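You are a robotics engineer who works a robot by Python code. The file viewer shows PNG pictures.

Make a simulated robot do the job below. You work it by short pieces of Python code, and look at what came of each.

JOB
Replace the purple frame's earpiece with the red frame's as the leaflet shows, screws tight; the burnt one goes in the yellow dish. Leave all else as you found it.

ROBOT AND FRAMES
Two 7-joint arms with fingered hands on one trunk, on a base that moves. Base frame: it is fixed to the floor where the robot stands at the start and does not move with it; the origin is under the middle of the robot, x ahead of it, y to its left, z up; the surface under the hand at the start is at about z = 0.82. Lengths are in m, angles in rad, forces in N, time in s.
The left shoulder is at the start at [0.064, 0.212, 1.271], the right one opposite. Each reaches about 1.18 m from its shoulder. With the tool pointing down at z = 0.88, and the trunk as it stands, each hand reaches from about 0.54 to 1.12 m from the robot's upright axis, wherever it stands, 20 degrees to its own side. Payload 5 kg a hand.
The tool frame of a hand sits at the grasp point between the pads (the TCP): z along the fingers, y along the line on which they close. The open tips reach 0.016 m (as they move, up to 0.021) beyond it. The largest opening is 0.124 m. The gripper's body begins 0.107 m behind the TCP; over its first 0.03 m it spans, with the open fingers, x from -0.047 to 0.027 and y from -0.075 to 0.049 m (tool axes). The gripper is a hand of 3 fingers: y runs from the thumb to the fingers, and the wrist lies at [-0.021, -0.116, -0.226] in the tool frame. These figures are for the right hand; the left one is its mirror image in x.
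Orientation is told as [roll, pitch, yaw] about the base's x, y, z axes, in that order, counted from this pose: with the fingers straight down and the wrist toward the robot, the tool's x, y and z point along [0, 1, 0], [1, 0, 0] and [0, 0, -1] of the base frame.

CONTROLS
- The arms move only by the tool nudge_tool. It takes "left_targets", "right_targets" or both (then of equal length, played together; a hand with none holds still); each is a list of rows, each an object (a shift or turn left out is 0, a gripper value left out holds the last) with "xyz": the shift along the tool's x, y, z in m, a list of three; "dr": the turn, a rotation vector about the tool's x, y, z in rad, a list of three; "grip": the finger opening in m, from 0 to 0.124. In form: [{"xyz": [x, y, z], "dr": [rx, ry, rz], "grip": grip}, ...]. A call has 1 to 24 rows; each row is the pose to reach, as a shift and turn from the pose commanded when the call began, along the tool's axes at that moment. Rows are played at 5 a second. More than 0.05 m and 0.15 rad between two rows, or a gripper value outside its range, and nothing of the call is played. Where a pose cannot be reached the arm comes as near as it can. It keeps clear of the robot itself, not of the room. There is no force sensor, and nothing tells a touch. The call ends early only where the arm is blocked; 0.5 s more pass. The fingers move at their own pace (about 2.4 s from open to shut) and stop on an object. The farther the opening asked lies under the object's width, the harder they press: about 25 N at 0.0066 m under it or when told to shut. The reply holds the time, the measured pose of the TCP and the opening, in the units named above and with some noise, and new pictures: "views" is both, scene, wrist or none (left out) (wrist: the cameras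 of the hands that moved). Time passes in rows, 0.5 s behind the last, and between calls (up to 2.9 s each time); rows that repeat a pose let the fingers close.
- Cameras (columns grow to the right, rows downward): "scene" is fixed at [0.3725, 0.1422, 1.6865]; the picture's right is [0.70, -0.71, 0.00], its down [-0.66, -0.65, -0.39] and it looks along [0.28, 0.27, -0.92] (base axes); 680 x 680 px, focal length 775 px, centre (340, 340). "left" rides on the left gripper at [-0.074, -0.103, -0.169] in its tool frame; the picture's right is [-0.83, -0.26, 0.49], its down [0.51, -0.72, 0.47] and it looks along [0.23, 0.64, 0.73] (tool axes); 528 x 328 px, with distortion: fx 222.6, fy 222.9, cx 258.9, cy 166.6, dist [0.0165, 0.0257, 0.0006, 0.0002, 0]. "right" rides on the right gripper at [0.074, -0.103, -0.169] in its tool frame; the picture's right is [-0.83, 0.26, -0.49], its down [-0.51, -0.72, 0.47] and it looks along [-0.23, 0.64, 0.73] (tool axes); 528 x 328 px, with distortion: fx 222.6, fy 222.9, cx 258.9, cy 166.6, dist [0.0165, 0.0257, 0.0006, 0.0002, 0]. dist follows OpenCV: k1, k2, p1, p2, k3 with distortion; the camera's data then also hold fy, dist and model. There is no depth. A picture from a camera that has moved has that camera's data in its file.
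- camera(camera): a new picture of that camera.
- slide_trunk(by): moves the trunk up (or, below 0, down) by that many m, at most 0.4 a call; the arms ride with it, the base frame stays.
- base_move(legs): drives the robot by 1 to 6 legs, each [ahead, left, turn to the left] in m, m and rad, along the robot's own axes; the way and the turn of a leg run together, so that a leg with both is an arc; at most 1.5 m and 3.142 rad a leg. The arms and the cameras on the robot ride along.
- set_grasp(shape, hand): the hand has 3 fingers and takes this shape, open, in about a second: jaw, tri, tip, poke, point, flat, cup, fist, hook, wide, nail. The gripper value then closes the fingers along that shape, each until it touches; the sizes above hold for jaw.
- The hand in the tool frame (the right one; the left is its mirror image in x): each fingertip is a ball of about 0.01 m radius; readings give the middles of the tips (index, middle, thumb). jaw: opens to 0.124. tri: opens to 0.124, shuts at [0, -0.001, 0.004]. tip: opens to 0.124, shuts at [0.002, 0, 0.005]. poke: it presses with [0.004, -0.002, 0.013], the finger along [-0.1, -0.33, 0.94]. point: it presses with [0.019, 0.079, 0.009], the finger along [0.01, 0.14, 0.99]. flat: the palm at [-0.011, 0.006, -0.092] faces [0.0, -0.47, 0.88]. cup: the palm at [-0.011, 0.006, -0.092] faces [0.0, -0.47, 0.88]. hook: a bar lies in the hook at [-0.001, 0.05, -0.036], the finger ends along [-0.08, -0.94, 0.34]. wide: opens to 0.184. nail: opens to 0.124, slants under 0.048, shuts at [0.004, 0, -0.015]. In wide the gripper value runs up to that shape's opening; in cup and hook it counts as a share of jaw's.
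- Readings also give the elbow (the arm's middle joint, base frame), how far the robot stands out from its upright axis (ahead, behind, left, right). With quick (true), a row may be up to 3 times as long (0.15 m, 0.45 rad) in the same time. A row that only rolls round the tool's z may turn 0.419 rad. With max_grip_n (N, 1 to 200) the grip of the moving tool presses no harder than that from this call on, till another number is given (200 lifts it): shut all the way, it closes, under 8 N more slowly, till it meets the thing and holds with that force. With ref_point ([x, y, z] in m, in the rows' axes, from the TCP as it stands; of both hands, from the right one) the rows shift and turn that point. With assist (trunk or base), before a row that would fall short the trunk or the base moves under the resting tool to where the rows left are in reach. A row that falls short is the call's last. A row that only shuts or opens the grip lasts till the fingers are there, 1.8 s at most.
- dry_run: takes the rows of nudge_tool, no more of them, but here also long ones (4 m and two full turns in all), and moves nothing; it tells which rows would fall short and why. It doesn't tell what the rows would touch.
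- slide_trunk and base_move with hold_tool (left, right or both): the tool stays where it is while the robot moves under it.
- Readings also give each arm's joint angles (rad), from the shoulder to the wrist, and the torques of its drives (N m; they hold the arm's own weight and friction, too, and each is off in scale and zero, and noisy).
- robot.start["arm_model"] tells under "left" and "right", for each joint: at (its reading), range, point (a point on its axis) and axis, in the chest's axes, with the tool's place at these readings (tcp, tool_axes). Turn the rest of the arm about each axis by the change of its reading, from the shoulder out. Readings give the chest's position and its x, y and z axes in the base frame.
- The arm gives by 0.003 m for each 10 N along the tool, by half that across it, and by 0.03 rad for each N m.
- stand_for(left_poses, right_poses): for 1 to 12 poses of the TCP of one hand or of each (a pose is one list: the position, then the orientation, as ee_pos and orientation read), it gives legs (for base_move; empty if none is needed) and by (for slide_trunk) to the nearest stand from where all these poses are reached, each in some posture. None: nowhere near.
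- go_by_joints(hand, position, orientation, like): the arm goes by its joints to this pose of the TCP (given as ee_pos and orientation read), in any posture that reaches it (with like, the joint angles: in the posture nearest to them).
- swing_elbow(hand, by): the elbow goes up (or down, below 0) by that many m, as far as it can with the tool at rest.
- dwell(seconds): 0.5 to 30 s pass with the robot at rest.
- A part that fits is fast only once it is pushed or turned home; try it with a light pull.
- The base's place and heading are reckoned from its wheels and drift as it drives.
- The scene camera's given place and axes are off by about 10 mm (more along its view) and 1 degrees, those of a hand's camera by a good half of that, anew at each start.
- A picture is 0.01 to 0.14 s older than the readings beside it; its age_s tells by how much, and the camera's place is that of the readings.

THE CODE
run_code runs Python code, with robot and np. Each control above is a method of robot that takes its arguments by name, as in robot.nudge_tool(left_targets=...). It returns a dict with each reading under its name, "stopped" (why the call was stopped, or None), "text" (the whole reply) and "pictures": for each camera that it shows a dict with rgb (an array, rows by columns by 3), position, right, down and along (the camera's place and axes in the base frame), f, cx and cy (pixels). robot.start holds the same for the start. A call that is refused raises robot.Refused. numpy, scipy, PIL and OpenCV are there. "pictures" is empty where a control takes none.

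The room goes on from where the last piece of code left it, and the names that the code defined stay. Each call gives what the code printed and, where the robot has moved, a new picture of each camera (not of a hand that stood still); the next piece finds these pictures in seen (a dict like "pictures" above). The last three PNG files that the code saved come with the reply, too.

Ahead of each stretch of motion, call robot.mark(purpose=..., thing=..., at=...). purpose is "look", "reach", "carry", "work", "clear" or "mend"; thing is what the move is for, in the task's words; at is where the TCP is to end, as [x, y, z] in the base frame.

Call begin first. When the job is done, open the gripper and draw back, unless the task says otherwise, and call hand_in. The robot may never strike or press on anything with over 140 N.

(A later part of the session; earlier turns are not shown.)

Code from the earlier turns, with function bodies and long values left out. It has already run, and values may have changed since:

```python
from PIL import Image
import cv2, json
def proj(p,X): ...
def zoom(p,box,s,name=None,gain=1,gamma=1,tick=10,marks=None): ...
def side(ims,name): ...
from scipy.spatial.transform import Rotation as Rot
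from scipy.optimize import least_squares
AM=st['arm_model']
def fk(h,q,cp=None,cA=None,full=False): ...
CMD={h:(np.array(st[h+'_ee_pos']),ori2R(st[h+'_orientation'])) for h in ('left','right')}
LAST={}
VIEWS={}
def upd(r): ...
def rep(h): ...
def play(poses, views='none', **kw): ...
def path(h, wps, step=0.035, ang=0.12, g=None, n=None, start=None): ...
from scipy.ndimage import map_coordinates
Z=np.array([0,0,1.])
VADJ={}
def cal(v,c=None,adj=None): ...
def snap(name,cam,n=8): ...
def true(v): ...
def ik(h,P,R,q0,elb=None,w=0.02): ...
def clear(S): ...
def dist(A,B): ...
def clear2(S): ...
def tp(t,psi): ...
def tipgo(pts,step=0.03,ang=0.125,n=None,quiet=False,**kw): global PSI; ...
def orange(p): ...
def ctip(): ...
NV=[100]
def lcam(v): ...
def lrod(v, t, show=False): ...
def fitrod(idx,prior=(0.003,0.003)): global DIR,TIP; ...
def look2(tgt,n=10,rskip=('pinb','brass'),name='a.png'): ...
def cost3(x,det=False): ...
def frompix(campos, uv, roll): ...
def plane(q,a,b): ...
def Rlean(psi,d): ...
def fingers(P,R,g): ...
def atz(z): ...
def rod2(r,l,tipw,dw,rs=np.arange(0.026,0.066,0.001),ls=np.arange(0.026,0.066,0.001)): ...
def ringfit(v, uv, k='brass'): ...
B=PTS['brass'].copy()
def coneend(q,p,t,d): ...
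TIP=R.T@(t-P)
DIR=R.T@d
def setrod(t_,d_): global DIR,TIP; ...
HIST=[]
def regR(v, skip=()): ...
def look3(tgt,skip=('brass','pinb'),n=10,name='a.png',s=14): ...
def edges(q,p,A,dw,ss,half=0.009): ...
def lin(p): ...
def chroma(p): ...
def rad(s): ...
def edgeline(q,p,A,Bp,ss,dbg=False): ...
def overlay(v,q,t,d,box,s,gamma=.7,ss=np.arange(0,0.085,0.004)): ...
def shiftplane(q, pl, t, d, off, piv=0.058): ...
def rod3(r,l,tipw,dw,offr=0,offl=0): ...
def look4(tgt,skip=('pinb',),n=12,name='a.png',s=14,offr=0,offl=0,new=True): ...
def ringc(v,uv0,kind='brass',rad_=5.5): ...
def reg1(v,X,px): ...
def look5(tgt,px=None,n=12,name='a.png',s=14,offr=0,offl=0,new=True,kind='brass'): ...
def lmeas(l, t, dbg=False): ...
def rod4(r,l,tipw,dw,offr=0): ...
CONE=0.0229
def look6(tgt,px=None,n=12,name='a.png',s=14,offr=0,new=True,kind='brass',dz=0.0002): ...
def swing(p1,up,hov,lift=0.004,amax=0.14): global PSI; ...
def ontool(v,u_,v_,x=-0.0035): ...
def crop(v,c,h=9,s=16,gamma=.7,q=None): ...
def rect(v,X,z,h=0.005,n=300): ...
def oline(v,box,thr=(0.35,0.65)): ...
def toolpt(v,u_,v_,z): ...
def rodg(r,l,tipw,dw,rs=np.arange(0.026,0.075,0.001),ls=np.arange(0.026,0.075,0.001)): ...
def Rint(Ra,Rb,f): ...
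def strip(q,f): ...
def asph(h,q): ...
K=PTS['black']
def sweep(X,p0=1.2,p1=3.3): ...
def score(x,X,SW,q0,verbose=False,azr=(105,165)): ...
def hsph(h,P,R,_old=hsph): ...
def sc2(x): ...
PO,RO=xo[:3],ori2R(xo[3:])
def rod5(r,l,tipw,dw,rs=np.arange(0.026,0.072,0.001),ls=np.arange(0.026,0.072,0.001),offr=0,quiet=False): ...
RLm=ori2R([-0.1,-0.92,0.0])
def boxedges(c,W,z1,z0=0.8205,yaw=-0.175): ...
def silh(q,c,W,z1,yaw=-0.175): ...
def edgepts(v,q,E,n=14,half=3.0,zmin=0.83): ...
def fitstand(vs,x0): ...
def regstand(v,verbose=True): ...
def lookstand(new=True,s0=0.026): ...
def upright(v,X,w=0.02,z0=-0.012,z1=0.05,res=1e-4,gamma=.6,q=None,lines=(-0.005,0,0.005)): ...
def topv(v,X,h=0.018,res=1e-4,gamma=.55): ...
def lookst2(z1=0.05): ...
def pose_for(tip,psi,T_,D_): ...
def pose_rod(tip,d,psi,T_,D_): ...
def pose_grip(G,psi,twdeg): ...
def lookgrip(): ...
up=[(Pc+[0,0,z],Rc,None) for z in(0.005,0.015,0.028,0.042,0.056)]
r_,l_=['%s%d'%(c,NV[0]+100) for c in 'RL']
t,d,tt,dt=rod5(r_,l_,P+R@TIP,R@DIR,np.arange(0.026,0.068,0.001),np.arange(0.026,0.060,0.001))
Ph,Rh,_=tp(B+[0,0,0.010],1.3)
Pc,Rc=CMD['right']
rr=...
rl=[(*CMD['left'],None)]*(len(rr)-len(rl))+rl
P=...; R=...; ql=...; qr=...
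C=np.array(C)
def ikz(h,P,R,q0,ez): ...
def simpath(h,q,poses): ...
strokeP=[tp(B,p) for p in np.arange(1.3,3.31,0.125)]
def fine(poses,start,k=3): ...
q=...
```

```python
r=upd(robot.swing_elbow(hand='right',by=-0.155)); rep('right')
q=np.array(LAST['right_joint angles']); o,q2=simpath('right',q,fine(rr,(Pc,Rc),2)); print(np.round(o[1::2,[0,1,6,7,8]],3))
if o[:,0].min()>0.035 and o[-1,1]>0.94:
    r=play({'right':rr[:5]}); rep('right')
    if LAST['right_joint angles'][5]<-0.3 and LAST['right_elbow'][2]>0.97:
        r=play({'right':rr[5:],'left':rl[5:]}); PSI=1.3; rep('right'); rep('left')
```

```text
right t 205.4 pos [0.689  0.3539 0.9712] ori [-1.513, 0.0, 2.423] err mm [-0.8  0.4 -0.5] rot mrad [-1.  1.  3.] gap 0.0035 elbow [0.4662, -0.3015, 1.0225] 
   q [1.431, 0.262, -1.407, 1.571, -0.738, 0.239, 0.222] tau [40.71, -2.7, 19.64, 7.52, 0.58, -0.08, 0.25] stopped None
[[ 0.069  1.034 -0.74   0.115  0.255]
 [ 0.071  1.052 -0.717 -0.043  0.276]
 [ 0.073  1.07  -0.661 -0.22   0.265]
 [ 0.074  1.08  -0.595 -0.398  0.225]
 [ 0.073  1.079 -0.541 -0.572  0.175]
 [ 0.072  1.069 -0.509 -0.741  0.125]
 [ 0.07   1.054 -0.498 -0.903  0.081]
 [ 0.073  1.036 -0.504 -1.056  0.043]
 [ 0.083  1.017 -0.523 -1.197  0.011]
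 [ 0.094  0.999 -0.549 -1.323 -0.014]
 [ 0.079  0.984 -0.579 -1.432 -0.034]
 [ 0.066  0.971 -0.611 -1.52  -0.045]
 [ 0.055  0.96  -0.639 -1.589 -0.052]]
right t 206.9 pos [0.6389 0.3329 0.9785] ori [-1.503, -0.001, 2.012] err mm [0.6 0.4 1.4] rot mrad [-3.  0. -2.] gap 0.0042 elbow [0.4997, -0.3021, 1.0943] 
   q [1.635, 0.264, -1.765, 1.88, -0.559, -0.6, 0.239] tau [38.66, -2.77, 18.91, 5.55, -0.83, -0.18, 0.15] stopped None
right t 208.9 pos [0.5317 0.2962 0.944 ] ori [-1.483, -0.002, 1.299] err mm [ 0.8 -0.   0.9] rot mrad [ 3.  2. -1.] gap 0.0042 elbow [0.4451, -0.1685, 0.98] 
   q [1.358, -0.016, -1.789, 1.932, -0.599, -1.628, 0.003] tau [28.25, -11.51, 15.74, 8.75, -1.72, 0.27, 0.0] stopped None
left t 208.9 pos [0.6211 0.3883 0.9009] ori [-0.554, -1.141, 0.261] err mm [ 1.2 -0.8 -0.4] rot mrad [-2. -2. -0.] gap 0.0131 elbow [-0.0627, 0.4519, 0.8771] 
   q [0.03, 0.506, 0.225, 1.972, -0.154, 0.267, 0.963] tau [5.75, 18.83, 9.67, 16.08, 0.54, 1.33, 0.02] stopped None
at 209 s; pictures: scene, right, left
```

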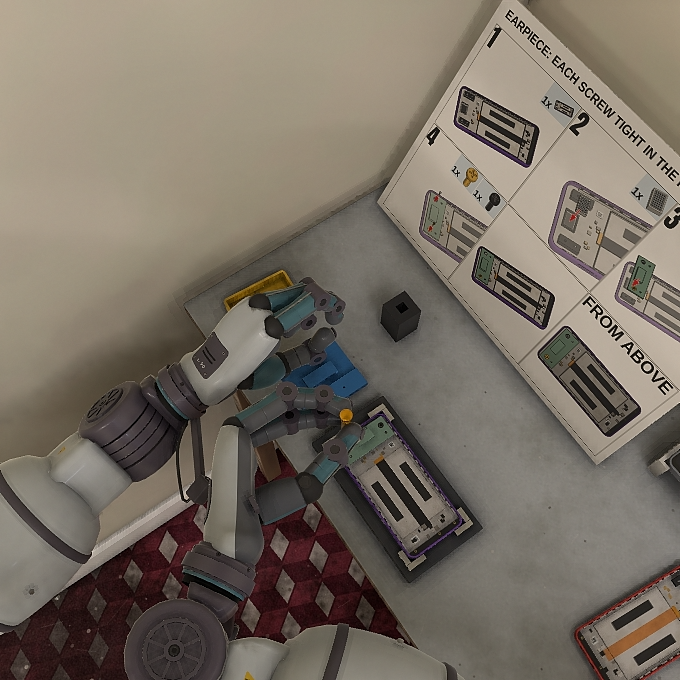

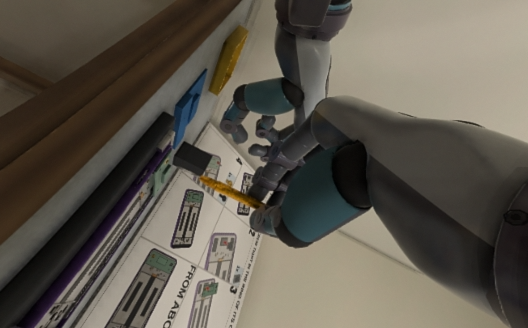

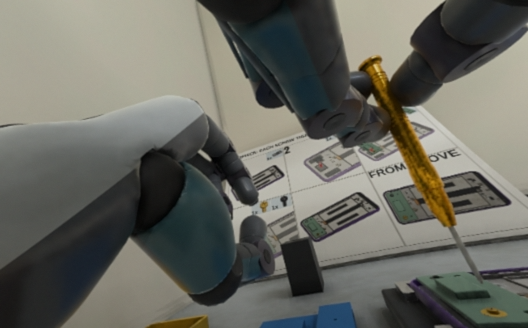

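```python
NV[0]=148; snap('R248','right',12); snap('L248','left',24)
def yellowc(v,uv0,ru,rv):
    f=VIEWS[v]['fl']; uv=np.array(uv0,float)
    for it in range(4):
        u0,v0=int(round(uv[0])),int(round(uv[1])); vv,uu=np.mgrid[max(0,v0-rv):min(328,v0+rv+1),max(0,u0-ru):min(528,u0+ru+1)]; W=f[vv,uu]
        y=(W[...,0]-W[...,2])/(W.mean(2)+10); w=np.clip(y-0.15,0,0.25); uv=np.array([(w*uu).sum(),(w*vv).sum()])/w.sum()
    return uv
print(yellowc('L237',(491,310),17,8),yellowc('L248',(491,310),17,8))
def shift2(a,b,box):
    x0,y0,x1,y1=box; A=VIEWS[a]['fl'][y0:y1,x0:x1].mean(2).astype(np.float32); Bq=VIEWS[b]['fl'][y0:y1,x0:x1].mean(2).astype(np.float32)
    A=A-cv2.GaussianBlur(A,(0,0),4); Bq=Bq-cv2.GaussianBlur(Bq,(0,0),4)
    return cv2.findTransformECC(A,Bq,np.eye(2,3,dtype=np.float32),cv2.MOTION_TRANSLATION,(3,100,1e-6),None,1)[1][:,2]
print(shift2('L237','L248',(468,285,527,327)),shift2('L237','L248',(405,262,440,292)),shift2('L237','L248',(280,230,330,300)))
Image.fromarray(np.hstack([zoom(VIEWS['L248'],(474,296,508,322),20,gamma=.8,tick=5),zoom(VIEWS['L248'],(418,262,452,288),20,gamma=.8,tick=5)])).save('b.png')
```

```text
[491.     309.9713] [493.3496 312.2861]
[2.3713 2.0675] [0.5708 1.3972] [-0.3488  0.8298]
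at 209 s; pictures: b.png
```

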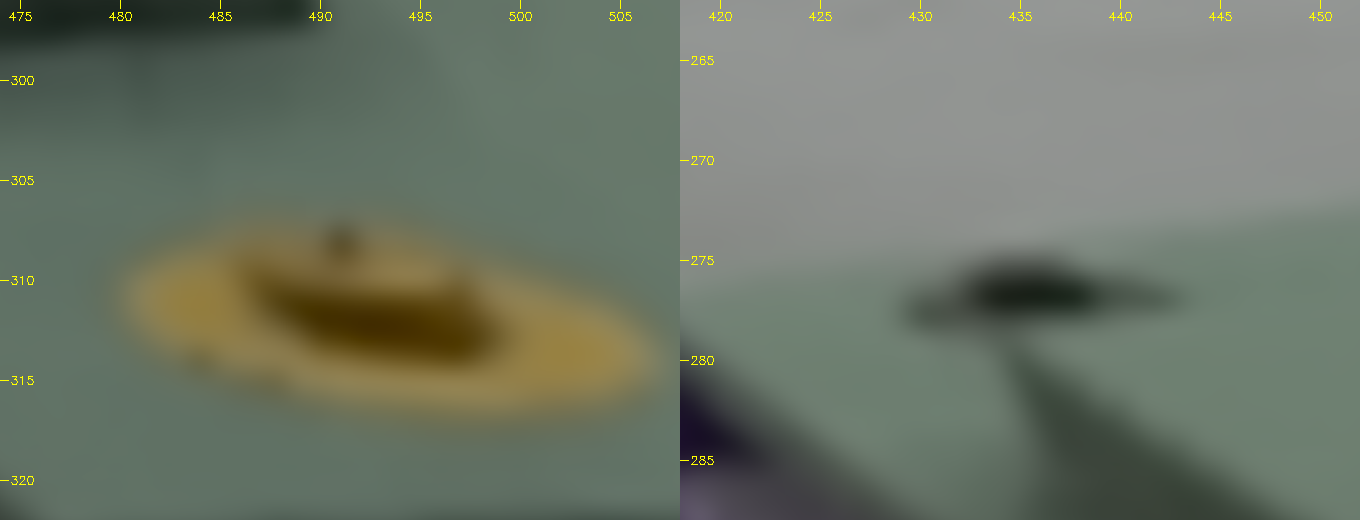

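```python
def setLref(l,X,px):
    global LR
    reg1(l,X,px); LR=l; print(np.round(VADJ[l]*1e3,1),np.round(proj(cal(l),X)-px,2).tolist())
setLref('L248',np.array([B,K]),np.array([[493.5,312.35],[436.0,277.2]]))
LBOX=[(505,290,527,326),(412,268,432,296),(440,310,475,327)]
def likeLref(l):
    for k in('position','right','down','along','tcp'): VIEWS[l][k]=VIEWS[LR][k]
    VADJ[l]=VADJ[LR].copy()
    try: sh=np.median([shift2(LR,l,b) for b in LBOX],0)
    except Exception as e: sh=np.zeros(2); print('no shift')
    VIEWS[l]['cx']=VIEWS[LR]['cx']+float(sh[0]); VIEWS[l]['cy']=VIEWS[LR]['cy']+float(sh[1]); return sh
def shaftpts(v,t,d,ss,half=0.0022,rs=0.001):
    # centre of a shaft of radius rs by its two edges
    q=cal(v); n=np.cross(-d,t-q['position']); n/=np.linalg.norm(n); f=VIEWS[v]['fl']; x=np.arange(-0.004,0.00401,0.00005); out=[]
    for s in ss:
        uv=proj(q,t-(s+np.array([-3e-4,0,3e-4]))[:,None,None]*d+x[None,:,None]*n); C=np.stack([map_coordinates(f[...,c],[uv[...,1],uv[...,0]],order=3,mode='nearest').mean(0) for c in range(3)],-1)
        G=np.gradient(C,axis=0); g=np.sqrt((G**2).sum(1)); k=int(rs/0.00005); sc=np.sqrt(g[:-2*k]*g[2*k:]); sc[np.abs(x[k:-k])>half]=0; i=sc.argmax(); out.append((s,x[k:-k][i],sc[i]))
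    return np.array(out),n
def rod6(r,l,tipw,dw,offr=0,rs=np.arange(0.026,0.066,0.001),ls=np.arange(0.026,0.056,0.001),sh=np.arange(0.004,0.021,0.001)):
    qr,ql=cal(r),cal(l)
    for it in range(3):
        p1=shiftplane(qr,edgeline(qr,VIEWS[r],tipw,tipw-dw,rs),tipw,dw,offr); p2=edgeline(ql,VIEWS[l],tipw,tipw-dw,ls)
        if it:
            S,n=shaftpts(l,tipw,dw,sh); ok=S[:,2]>0.4*np.median(S[:,2]); m=np.median(S[ok,1]); ok&=np.abs(S[:,1]-m)<0.0003; m=S[ok,1].mean(); sm=S[ok,0].mean()
            X0=tipw-sm*dw+m*n; X1=tipw-0.045*dw; X1=X1-p2[0]*(p2[0]@X1-p2[1]); nn=np.cross(X0-ql['position'],X1-ql['position']); nn/=np.linalg.norm(nn); p2=(nn,nn@ql['position'])
        d=np.cross(p1[0],p2[0]); d/=np.linalg.norm(d); d*=np.sign(d@dw)
        tipw=np.linalg.solve(np.array([p1[0],p2[0],dw]),[p1[1],p2[1],dw@tipw]); dw=d
        tipw=tipw-(coneend(ql,VIEWS[l],tipw,dw)-CONEL)*dw
    return tipw,dw
CONEL=0.0224
def upr(v,X,w,z0,z1,res,marks=None,gamma=.65,lines=(0,)):
    im=upright(v,X,w,z0,z1,res,gamma,lines=lines); q=cal(v)
    if marks is not None:
        n=np.cross(Z,X-q['position']); n/=-np.linalg.norm(n); nv=np.cross(n,Z)
        for M in marks:
            dr=M-q['position']; Y=q['position']+dr*((X-q['position'])@nv)/(dr@nv); cv2.drawMarker(im,(int(round(((Y-X)@n+w)/res)),int(round((z1-(Y-X)[2])/res))),(0,0,255),cv2.MARKER_CROSS,9,1)
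    return im
def look7(tgt,px=None,offr=0,new=True,kind='brass',dz=0.0003,n=12,show=True,dpx=(0.3,-0.5),**kw):
    if new: NV[0]+=1; snap('R%d'%(NV[0]+100),'right',n); snap('L%d'%(NV[0]+100),'left',n)
    r='R%d'%(NV[0]+100); l='L%d'%(NV[0]+100); VADJ[r]=np.zeros(6); P0,R0=true(r); u0=proj(cal(r),tgt)
    sh=likeLref(l) if l!=LR else np.zeros(2)
    if px is None: px=ringc(r,u0+dpx,kind,4.0)
    if px is not False: reg1(r,tgt+[0,0,dz],np.array(px))
    else: px=u0
    P,R=true(r); t,d=rod6(r,l,P+R@TIP,R@DIR,offr,**kw); ce=coneend(cal(r),VIEWS[r],t,d)
    dt=R.T@d; tt=R.T@(t-P); HIST.append((LAST['t'],r,l,tt,dt,t-tgt))
    print(r,'t',LAST['t'],'psi %.2f'%(PSI),'px',np.round(px,1),'dpx',np.round(px-u0,2),'Lshift',np.round(sh,1),'TIP-TARGET',np.round((t-tgt)*1e3,2),'right cone %+.2f'%((ce-CONE)*1e3),'\n  in tool',np.round(tt*1e3,1),'twist %.1f ytilt %.1f'%(np.degrees(np.arcsin(dt[2])),np.degrees(np.arcsin(dt[1]))),'grip z %.1f'%((tt-dt*tt[0]/dt[0])[2]*1e3),'lean',np.round(d[:2],3),'arm err(read)',np.round((P0+R0@TIP-ctip())*1e3,2),'cmd-tgt',np.round((ctip()-tgt)*1e3,2),'gap',LAST['right_finger_gap'])
    if show:
        M=[t-s*d for s in(0,0.005,0.01,0.015,0.02,0.025)]
        side([upr(r,tgt,0.008,-0.004,0.028,5e-5,M),upr(l,tgt,0.008,-0.004,0.028,5e-5,M),upr(l,tgt,0.005,-0.003,0.0098,2e-5,None,lines=())],'a.png')
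    return t,d,tt,dt
t,d,tt,dt=look7(B,new=False)
```

```text
[ 1.3 -0.7  0.9 -0.1  2.2  0.8] [[0.0, -0.02], [0.0, 0.02]]
R248 t 208.9 psi 1.30 px [166.2 161. ] dpx [-0.12 -0.01] Lshift [0. 0.] TIP-TARGET [-1.65 -0.42 10.28] right cone +0.20 
  in tool [91.2 -3.6 10.5] twist 4.1 ytilt -1.5 grip z 3.9 lean [-0.019 -0.018] arm err(read) [-0.58  0.65  0.28] cmd-tgt [ 0.  0. 10.] gap 0.0042
at 209 s; pictures: a.png
```

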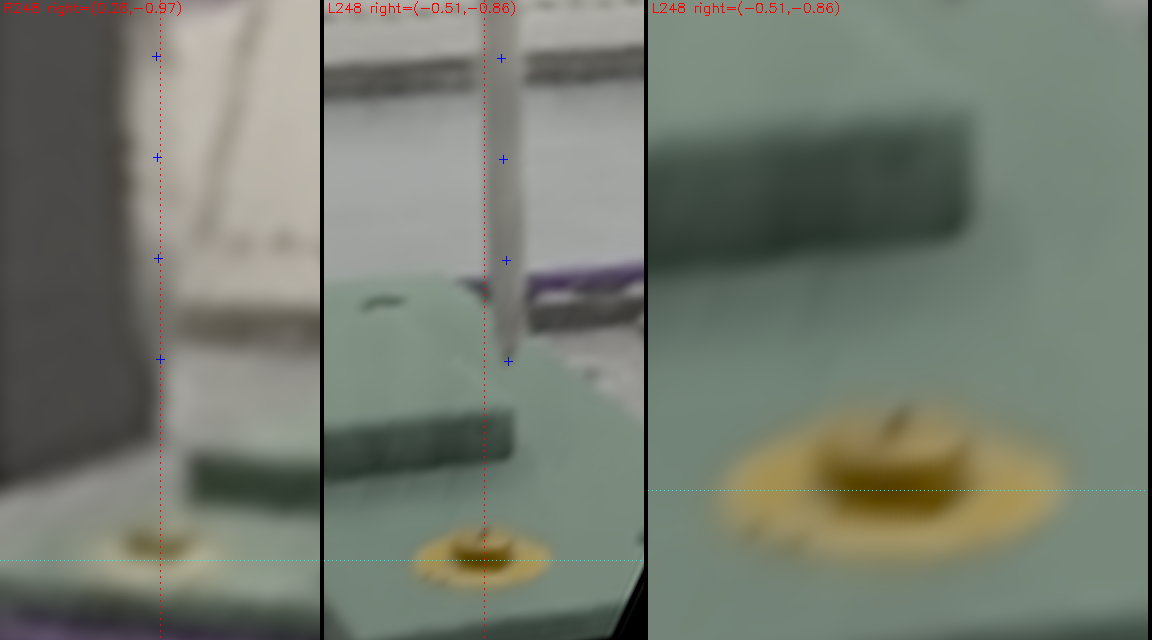

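```python
setrod(tt,dt); goal=ctip()+(B+[0,0,0.0024]-t)
robot.mark(purpose='reach',thing='brass screw',at=[float(x) for x in tp(goal,PSI)[0]])
r=tipgo([(goal,PSI)],n=3,quiet=True)
t,d,tt,dt=look7(B)
```

```text
R249 t 209.7 psi 1.30 px [174.6 164.8] dpx [ 0.85 -0.58] Lshift [-0.9 -1. ] TIP-TARGET [-0.16  0.02  2.27] right cone -0.00 
  in tool [91.1 -3.5 10.2] twist 3.7 ytilt -1.4 grip z 4.3 lean [-0.007  0.003] arm err(read) [-0.6   1.23  0.43] cmd-tgt [ 0.52 -0.71  1.74] gap 0.0042
at 210 s; pictures: scene, right, a.png
```

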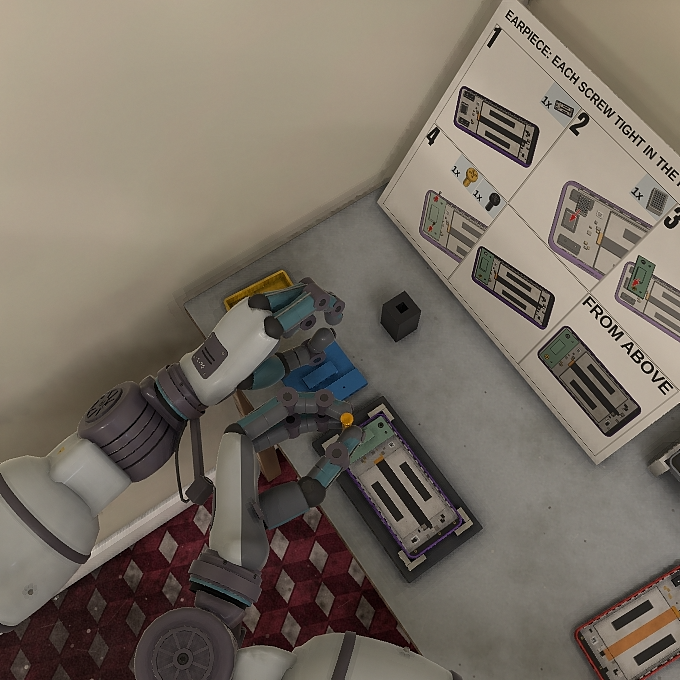

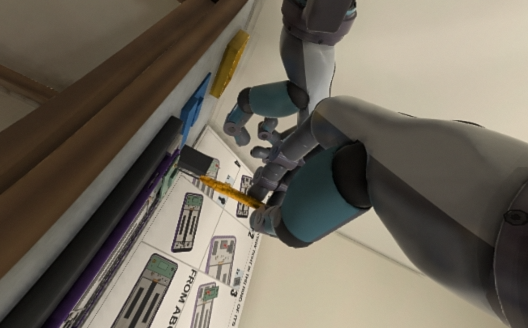

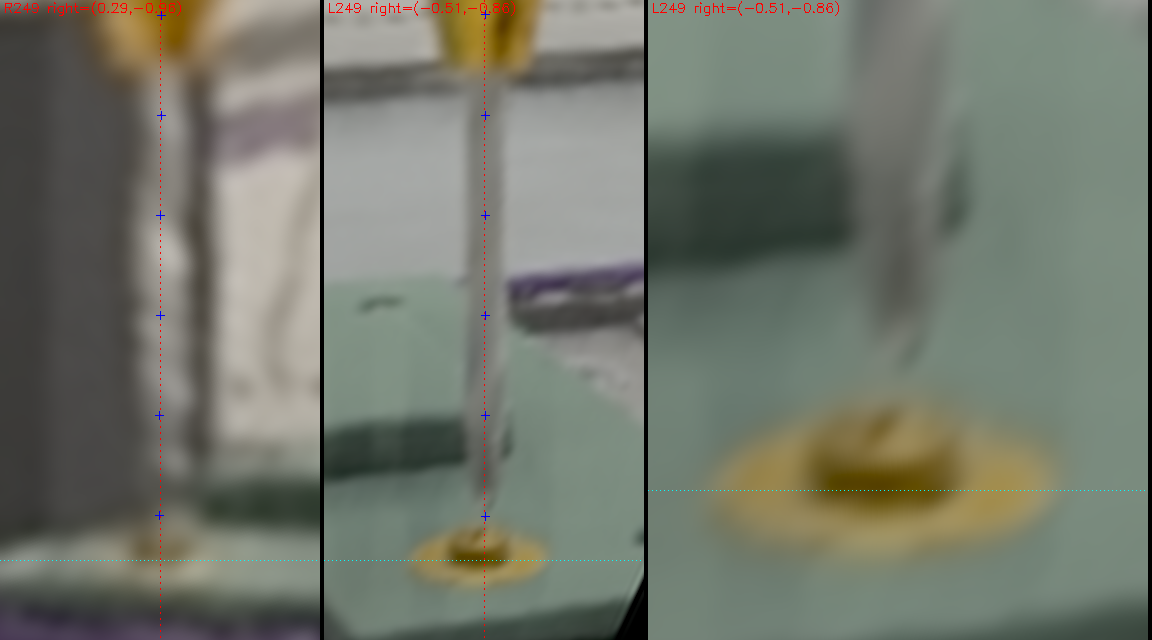

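```python
def likeLref(l):
    for k in('position','right','down','along','tcp'): VIEWS[l][k]=VIEWS[LR][k]
    VADJ[l]=VADJ[LR].copy(); sh=LFEAT(l)-LFEAT(LR)
    VIEWS[l]['cx']=VIEWS[LR]['cx']+float(sh[0]); VIEWS[l]['cy']=VIEWS[LR]['cy']+float(sh[1]); return sh
def ringwings(v,uv0):
    # centre of the brass ring from its two wings only
    f=VIEWS[v]['fl']; uv=np.array(uv0,float)
    for it in range(6):
        u0,v0=int(round(uv[0])),int(round(uv[1])); vv,uu=np.mgrid[v0-8:min(328,v0+9),u0-18:min(528,u0+19)]; W=f[vv,uu]
        y=(W[...,0]-W[...,2])/(W.mean(2)+10); w=np.clip(y-0.12,0,0.28); du=uu-uv[0]-0.3*(vv-uv[1]); C=[]
        for sg in(-1,1):
            m=w*np.clip(sg*du-7.5,0,1); C.append((m.sum(),(m*uu).sum()/m.sum(),(m*vv).sum()/m.sum()))
        C=np.array(C); uv=np.array([uv[0]+(C[1,0]-C[0,0])/(0.28*5.2*2)*0.5*0+ (C[:,1].mean()-uv[0]),C[:,2].mean()])
    return uv
print([ringwings(v,(493,312)) for v in('L237','L248','L249')])
LFEAT=lambda v:ringwings(v,(493,312))
setLref('L248',np.array([B,K]),np.array([LFEAT('L248'),[436.0,277.2]]))
c0=ctip()+np.array([0.2,0.2,0.0])*1e-3
robot.mark(purpose='work',thing='brass screw',at=[float(x) for x in tp(c0-[0,0,0.0045],PSI)[0]])
r=play({'right':[tp(c0+[0,0,z],PSI) for z in (-0.001,-0.003,-0.0045)]}); rep('right')
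t,d,tt,dt=look7(B)
```

```text
[array([491.1936, 310.2487]), array([493.4602, 312.4623]), array([491.7564, 311.0845])]
[ 1.3 -0.7  0.8  0.1  2.8  1.4] [[0.0, -0.02], [-0.0, 0.03]]
right t 210.5 pos [0.5297 0.296  0.9323] ori [-1.496, -0.029, 1.325] err mm [-1.2  1.2  1.5] rot mrad [4. 2. 1.] gap 0.0042 elbow [0.442, -0.1766, 0.9746] 
   q [1.351, 0.002, -1.812, 1.925, -0.641, -1.592, 0.038] tau [26.13, -9.33, 13.53, 6.91, -0.33, 0.23, 0.51] stopped None
R250 t 210.5 psi 1.30 px [177.  166.1] dpx [ 0.45 -1.06] Lshift [-2.2 -0.1] TIP-TARGET [ 0.78 -0.82  0.48] right cone +0.50 
  in tool [90.4 -3.9 11.7] twist 4.8 ytilt -1.8 grip z 4.0 lean [ 0.011 -0.006] arm err(read) [-1.38  1.21  2.16] cmd-tgt [ 0.72 -0.51 -2.76] gap 0.0042
at 211 s; pictures: scene, a.png
```

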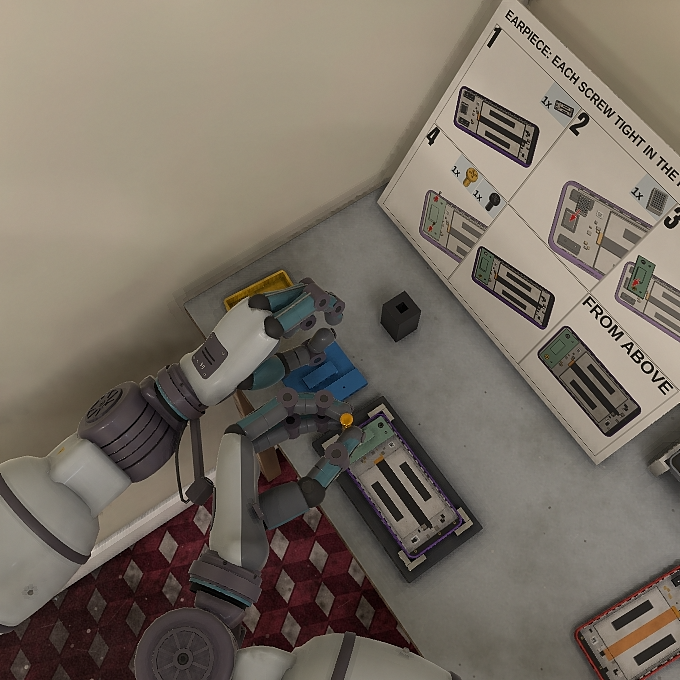

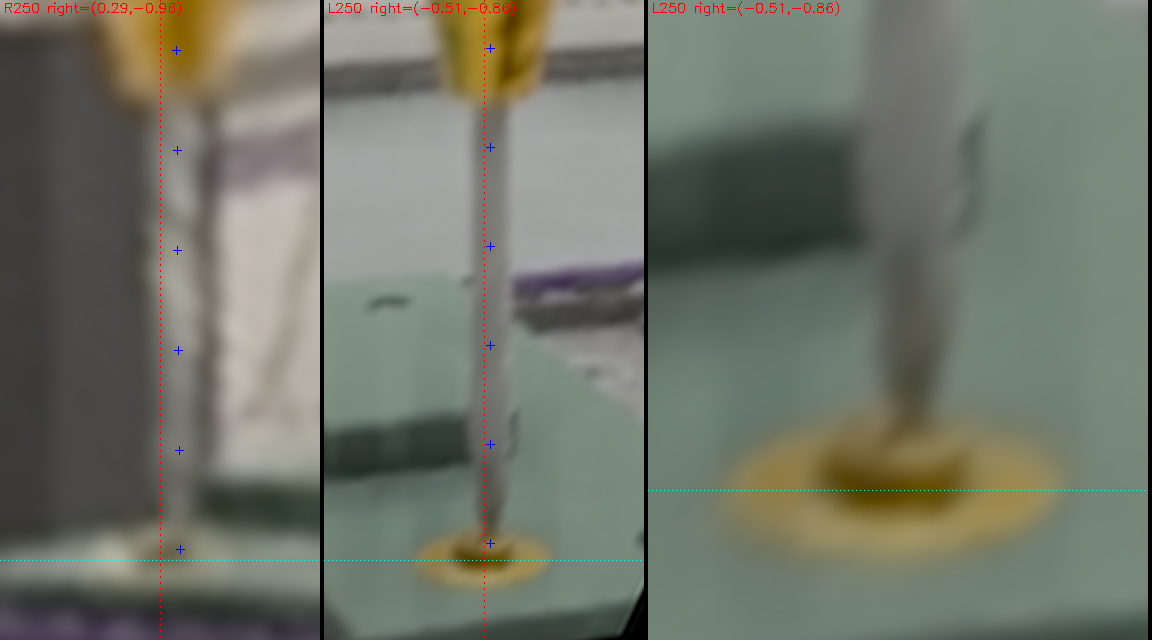

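```python
c0=ctip(); r=play({'right':[tp(c0+np.array(x)*1e-3,PSI) for x in ([-0.5,0.5,0.5],[-1.0,1.0,0.7])]}); rep('right')
t,d,tt,dt=look7(B)
```

```text
right t 211.3 pos [0.5294 0.297  0.9326] ori [-1.496, -0.029, 1.325] err mm [-0.5  1.2  1.1] rot mrad [4. 2. 1.] gap 0.0041 elbow [0.442, -0.1766, 0.9746] 
   q [1.351, 0.0, -1.812, 1.925, -0.641, -1.593, 0.037] tau [25.71, -9.98, 13.99, 8.01, -0.64, 0.23, 0.37] stopped None
R251 t 211.3 psi 1.30 px [176.6 167.4] dpx [ 0.98 -0.95] Lshift [-3.  -1.1] TIP-TARGET [ 0.66 -0.77  0.47] right cone +0.30 
  in tool [90.2 -4.5 12.7] twist 5.6 ytilt -2.1 grip z 3.9 lean [ 0.022 -0.015] arm err(read) [-1.36  1.27  1.79] cmd-tgt [-0.28  0.49 -2.06] gap 0.0041
at 211 s; pictures: scene, a.png
```

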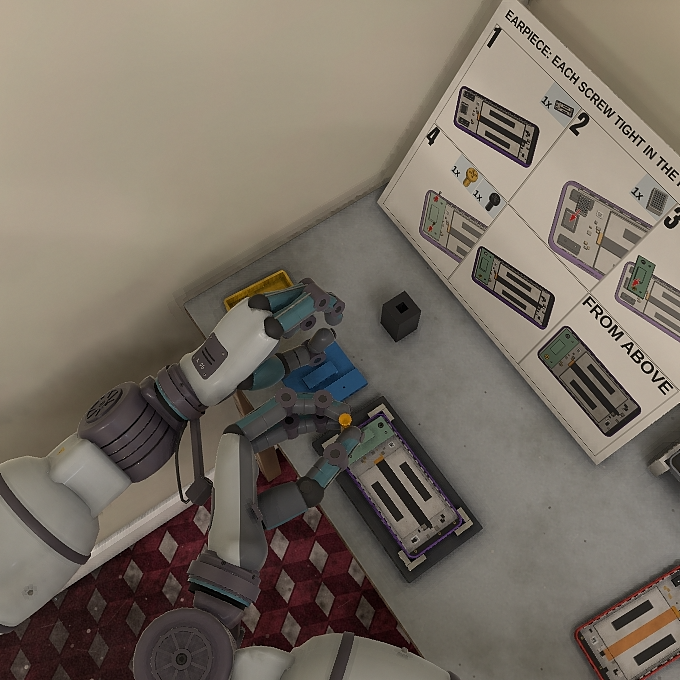

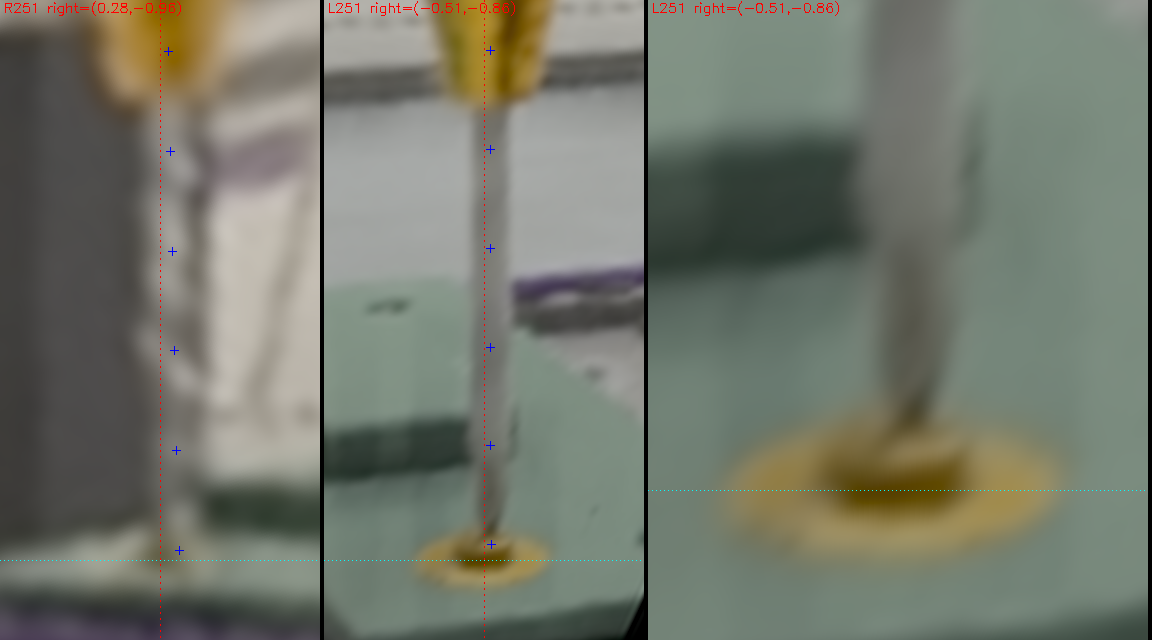

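```python
c0=ctip(); r=play({'right':[tp(c0+np.array(x)*1e-3,PSI) for x in ([0,0,1.8],[0,0,3.0])]}); rep('right')
t,d,tt,dt=look7(B)
```

```text
right t 212.1 pos [0.5301 0.2966 0.9344] ori [-1.497, -0.026, 1.326] err mm [ 0.2  0.8 -0.1] rot mrad [1. 1. 2.] gap 0.0041 elbow [0.4428, -0.1793, 0.9762] 
   q [1.353, 0.0, -1.808, 1.929, -0.637, -1.593, 0.033] tau [29.3, -9.51, 16.19, 8.69, -1.82, 0.36, 0.34] stopped None
R252 t 212.1 psi 1.30 px [174.8 166.8] dpx [ 1.05 -0.07] Lshift [-1.4 -1. ] TIP-TARGET [-0.2   0.54  1.56] right cone -0.00 
  in tool [90.8 -4.2 10.8] twist 4.5 ytilt -1.7 grip z 3.8 lean [ 0.004 -0.004] arm err(read) [-0.19  1.1   0.68] cmd-tgt [-0.28  0.49  0.94] gap 0.0041
at 212 s; pictures: scene, a.png
```

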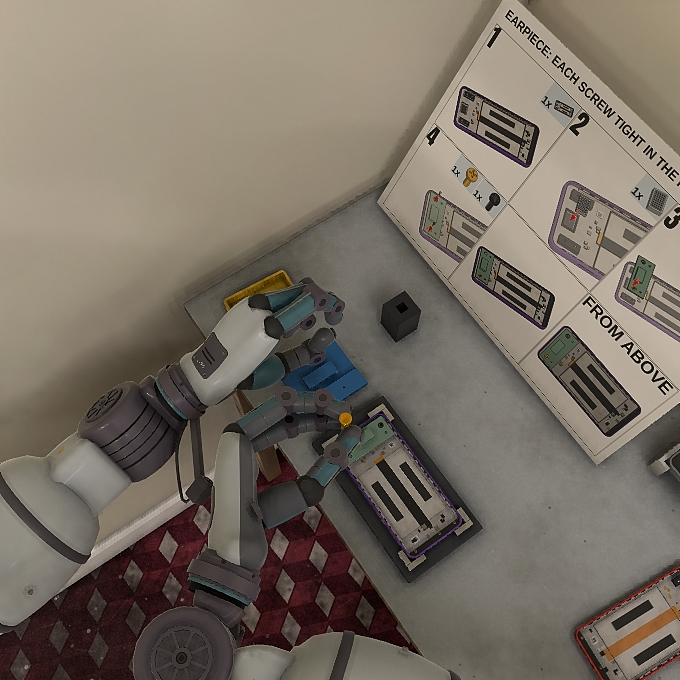

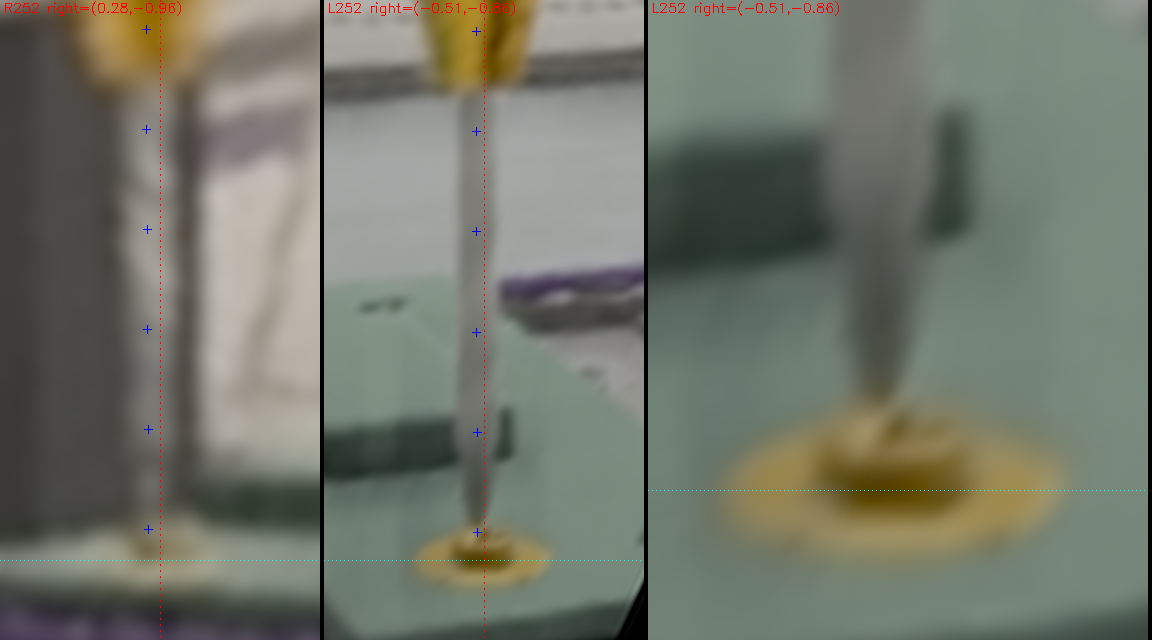

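```python
c0=ctip(); r=play({'right':[tp(c0+np.array(x)*1e-3,PSI) for x in ([0,-0.1,-0.9],[0,-0.1,-2.2],[0.3,-0.1,-3.7])]}); rep('right')
t,d,tt,dt=look7(B)
```

```text
right t 213.0 pos [0.5301 0.2978 0.9314] ori [-1.499, -0.028, 1.326] err mm [-0.1  2.1  0.6] rot mrad [ 2. -1.  2.] gap 0.0033 elbow [0.4399, -0.1745, 0.9758] 
   q [1.347, 0.0, -1.81, 1.923, -0.644, -1.59, 0.037] tau [25.14, -7.74, 11.79, 7.55, 0.03, 0.29, 0.54] stopped None
R253 t 213.0 psi 1.30 px [176.5 166.8] dpx [-0.29 -1.04] Lshift [-2.3 -0.1] TIP-TARGET [ 0.58 -0.26  0.59] right cone +0.30 
  in tool [90.4 -4.4 11.2] twist 4.7 ytilt -1.9 grip z 3.8 lean [ 0.008 -0.007] arm err(read) [-0.27  0.92  1.61] cmd-tgt [ 0.02  0.39 -2.76] gap 0.0033
at 213 s; pictures: scene, a.png
```

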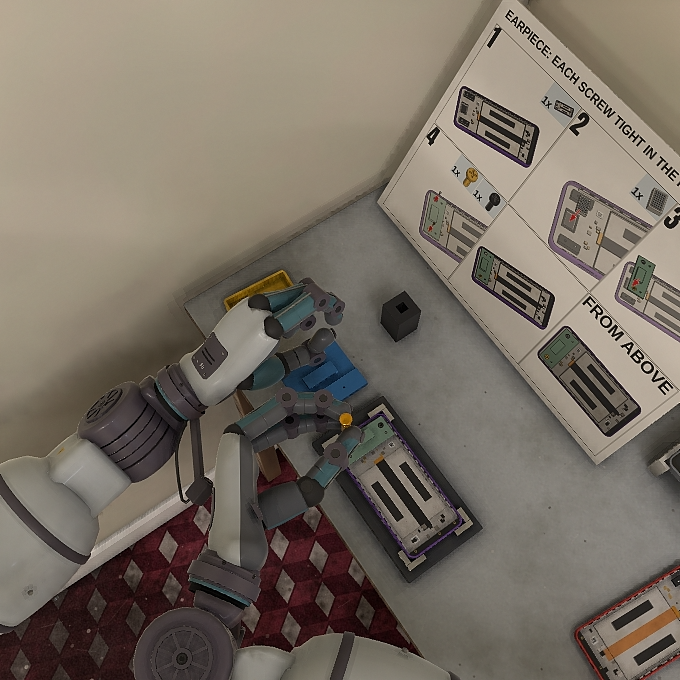

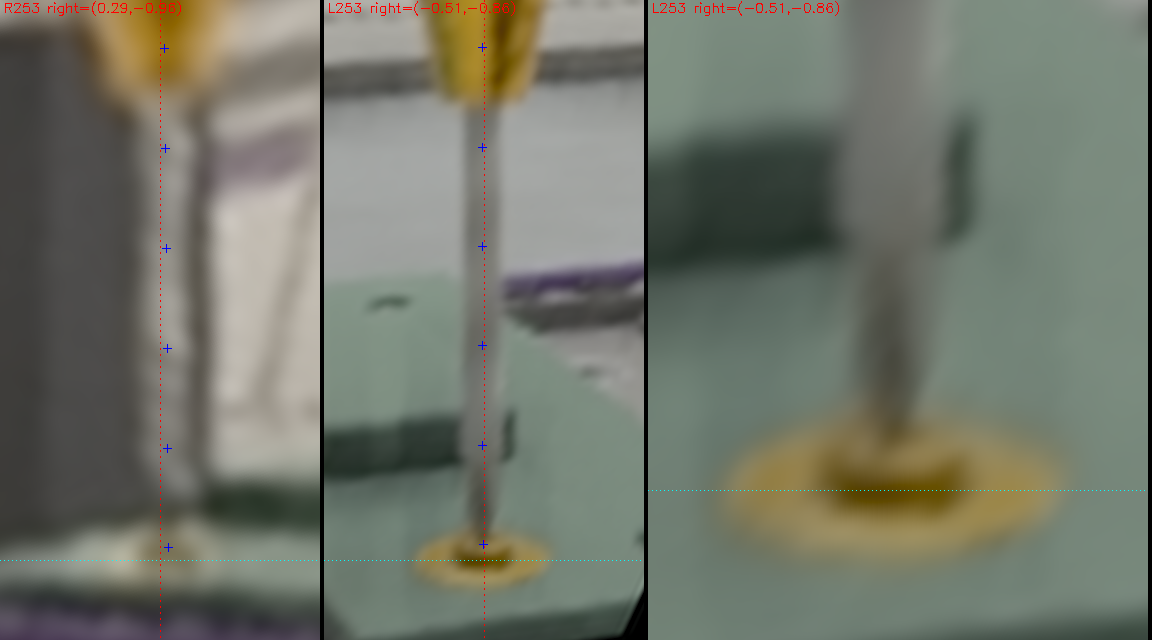

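```python
tw,yt=np.radians(4.4),np.radians(-1.8)
setrod([0.0910,-0.0042,0.0108],[np.sqrt(1-np.sin(tw)**2-np.sin(yt)**2),np.sin(yt),np.sin(tw)]); print((ctip()-B)*1e3)
goal=B+np.array([0.4,-0.3,-2.8])*1e-3
q=np.array(LAST['right_joint angles']); o,q2=simpath('right',q,fine([tp(goal,p) for p in np.arange(1.4,3.31,0.1)],CMD['right'],2)); print(np.round(o[1::4,[0,1,6,7,8]],2).T)
robot.mark(purpose='work',thing='brass screw',at=[float(x) for x in tp(goal,2.1)[0]])
r=tipgo([(goal,2.1)],ang=0.11)
t,d,tt,dt=look7(B)
```

```text
[ 0.1604 -0.2254 -2.5703]
[[ 0.08  0.09  0.07  0.04  0.03  0.03  0.03  0.03  0.03  0.03]
 [ 0.99  1.01  1.05  1.07  1.08  1.01  0.95  0.95  0.96  0.98]
 [-0.63 -0.62 -0.65 -0.73 -0.9  -1.17 -1.01 -0.89 -0.8  -0.74]
 [-1.49 -1.28 -1.05 -0.79 -0.49 -0.02  0.42  0.72  0.98  1.24]
 [ 0.06  0.12  0.2   0.31  0.47  0.61  0.37  0.25  0.17  0.11]]
right t 215.2 pos [0.5309 0.2933 0.9336] ori [-1.496, -0.025, 2.123] err mm [0.7 1.4 3. ] rot mrad [-4. -5. -6.] gap 0.003 elbow [0.4886, -0.342, 1.0849] 
   q [1.611, 0.346, -1.925, 2.056, -0.785, -0.66, 0.382] tau [31.68, 0.13, 13.93, 6.13, 0.04, 0.17, 0.56] stopped None
R254 t 215.2 psi 2.10 px [178.7 166.6] dpx [2.53 0.23] Lshift [-3.  -0.2] TIP-TARGET [ 1.49 -0.8   0.66] right cone -1.20 
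  in tool [88.7 -5.  10.4] twist 4.7 ytilt -2.8 grip z 3.1 lean [ 0.019 -0.015] arm err(read) [0.18 0.88 2.83] cmd-tgt [ 0.4 -0.3 -2.8] gap 0.003
at 215 s; pictures: scene, right, a.png
```

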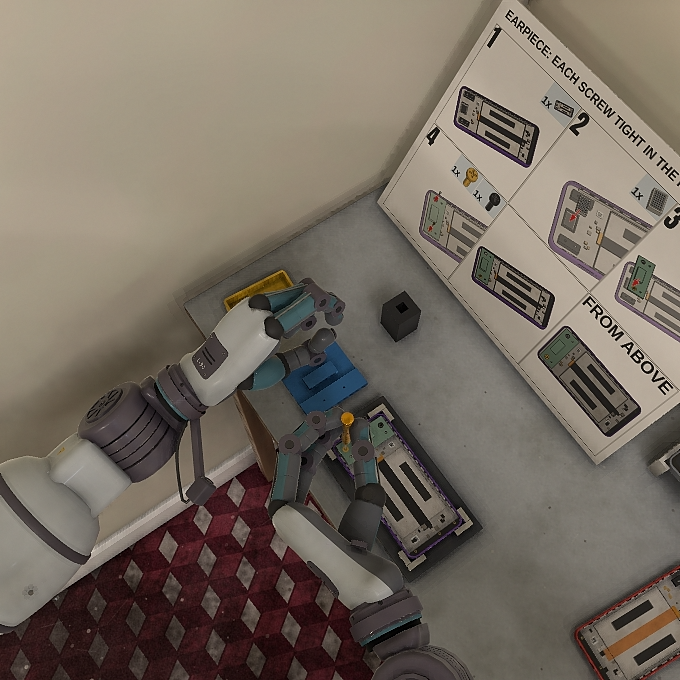

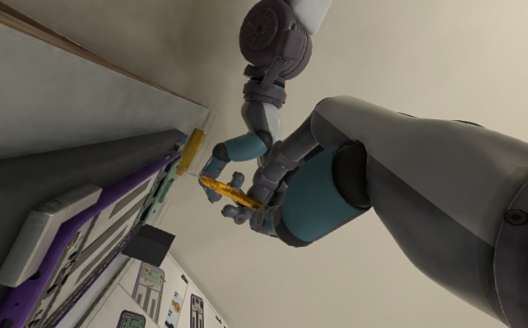

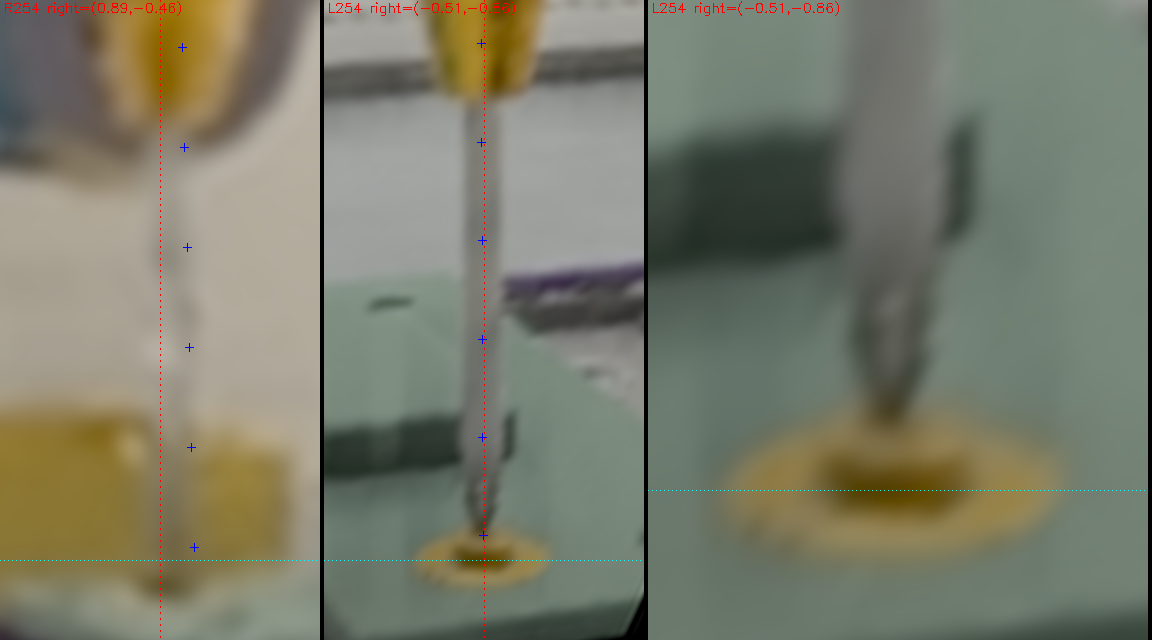

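```python
def headprof(l,X,xs=(-0.0011,-0.0009,0.0009,0.0011)):
    q=cal(l); n=np.cross(Z,X-q['position']); n/=-np.linalg.norm(n); zs=np.arange(-0.002,0.004,0.00002); f=VIEWS[l]['fl']
    uv=proj(q,X+np.array(xs)[None,:,None]*n+zs[:,None,None]*Z); C=np.stack([map_coordinates(f[...,c],[uv[...,1],uv[...,0]],order=3).mean(1) for c in range(3)],-1); return zs,C
def conez(l,X):
    q=cal(l); n=np.cross(Z,X-q['position']); n/=-np.linalg.norm(n); zs=np.arange(0.018,0.034,0.00002); xs=np.arange(-0.006,0.006,0.00005); f=VIEWS[l]['fl']; o=orange(VIEWS[l])
    uv=proj(q,X+xs[None,:,None]*n+zs[:,None,None]*Z); O=map_coordinates(o,[uv[...,1],uv[...,0]],order=3); w=np.clip(O[-200:],0.3,0.6)-0.3; xc=(w.sum(0)*xs).sum()/w.sum()
    p=O[:,np.abs(xs-xc)<0.0013].mean(1); lo,hi=p[:60].mean(),p[-150:].mean(); return (zs[0]+0.00002*(np.clip((hi-p)/(hi-lo),0.2,0.8)-0.2).sum()/0.6)*1e3,xc*1e3
for l in ('L248','L249','L250','L251','L252','L253','L254'):
    zs,C=headprof(l,B); Y=C.mean(1); i=np.argmin(np.where((zs>-0.0006)&(zs<0.0015),Y,999)); top=Y[i:i+50].max(); bot=Y[i-50:i].max()
    up=zs[i+np.argmax(Y[i:]>(Y[i]+top)/2)]; dn=zs[i-np.argmax(Y[i::-1]>(Y[i]+bot)/2)]
    yl=(C[:,0]-C[:,2])/(Y+10); tp_=zs[np.where(yl>0.22)[0].max()]; bt=zs[np.where(yl>0.22)[0].min()]
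    print(l,'dark band %.2f..%.2f  yellow %.2f..%.2f'%(dn*1e3,up*1e3,bt*1e3,tp_*1e3),'cone',np.round(conez(l,B),2))
side([upr(l,B,0.0035,-0.002,0.005,2e-5,None,lines=()) for l in('L248','L252','L253','L254')],'a.png')
```

```text
L248 dark band -0.44..0.68  yellow -1.44..1.70 cone [32.17  0.64]
L249 dark band -0.28..0.64  yellow -1.36..1.72 cone [24.63  0.06]
L250 dark band -0.42..0.60  yellow -1.44..1.52 cone [23.12  0.34]
L251 dark band -0.44..0.62  yellow -1.44..1.54 cone [22.96  0.31]
L252 dark band -0.46..0.62  yellow -1.42..1.74 cone [23.81 -0.35]
L253 dark band -0.44..0.52  yellow -1.44..1.58 cone [23.04 -0.08]
L254 dark band -0.46..0.62  yellow -1.46..1.70 cone [23.29 -0.11]
at 215 s; pictures: a.png
```

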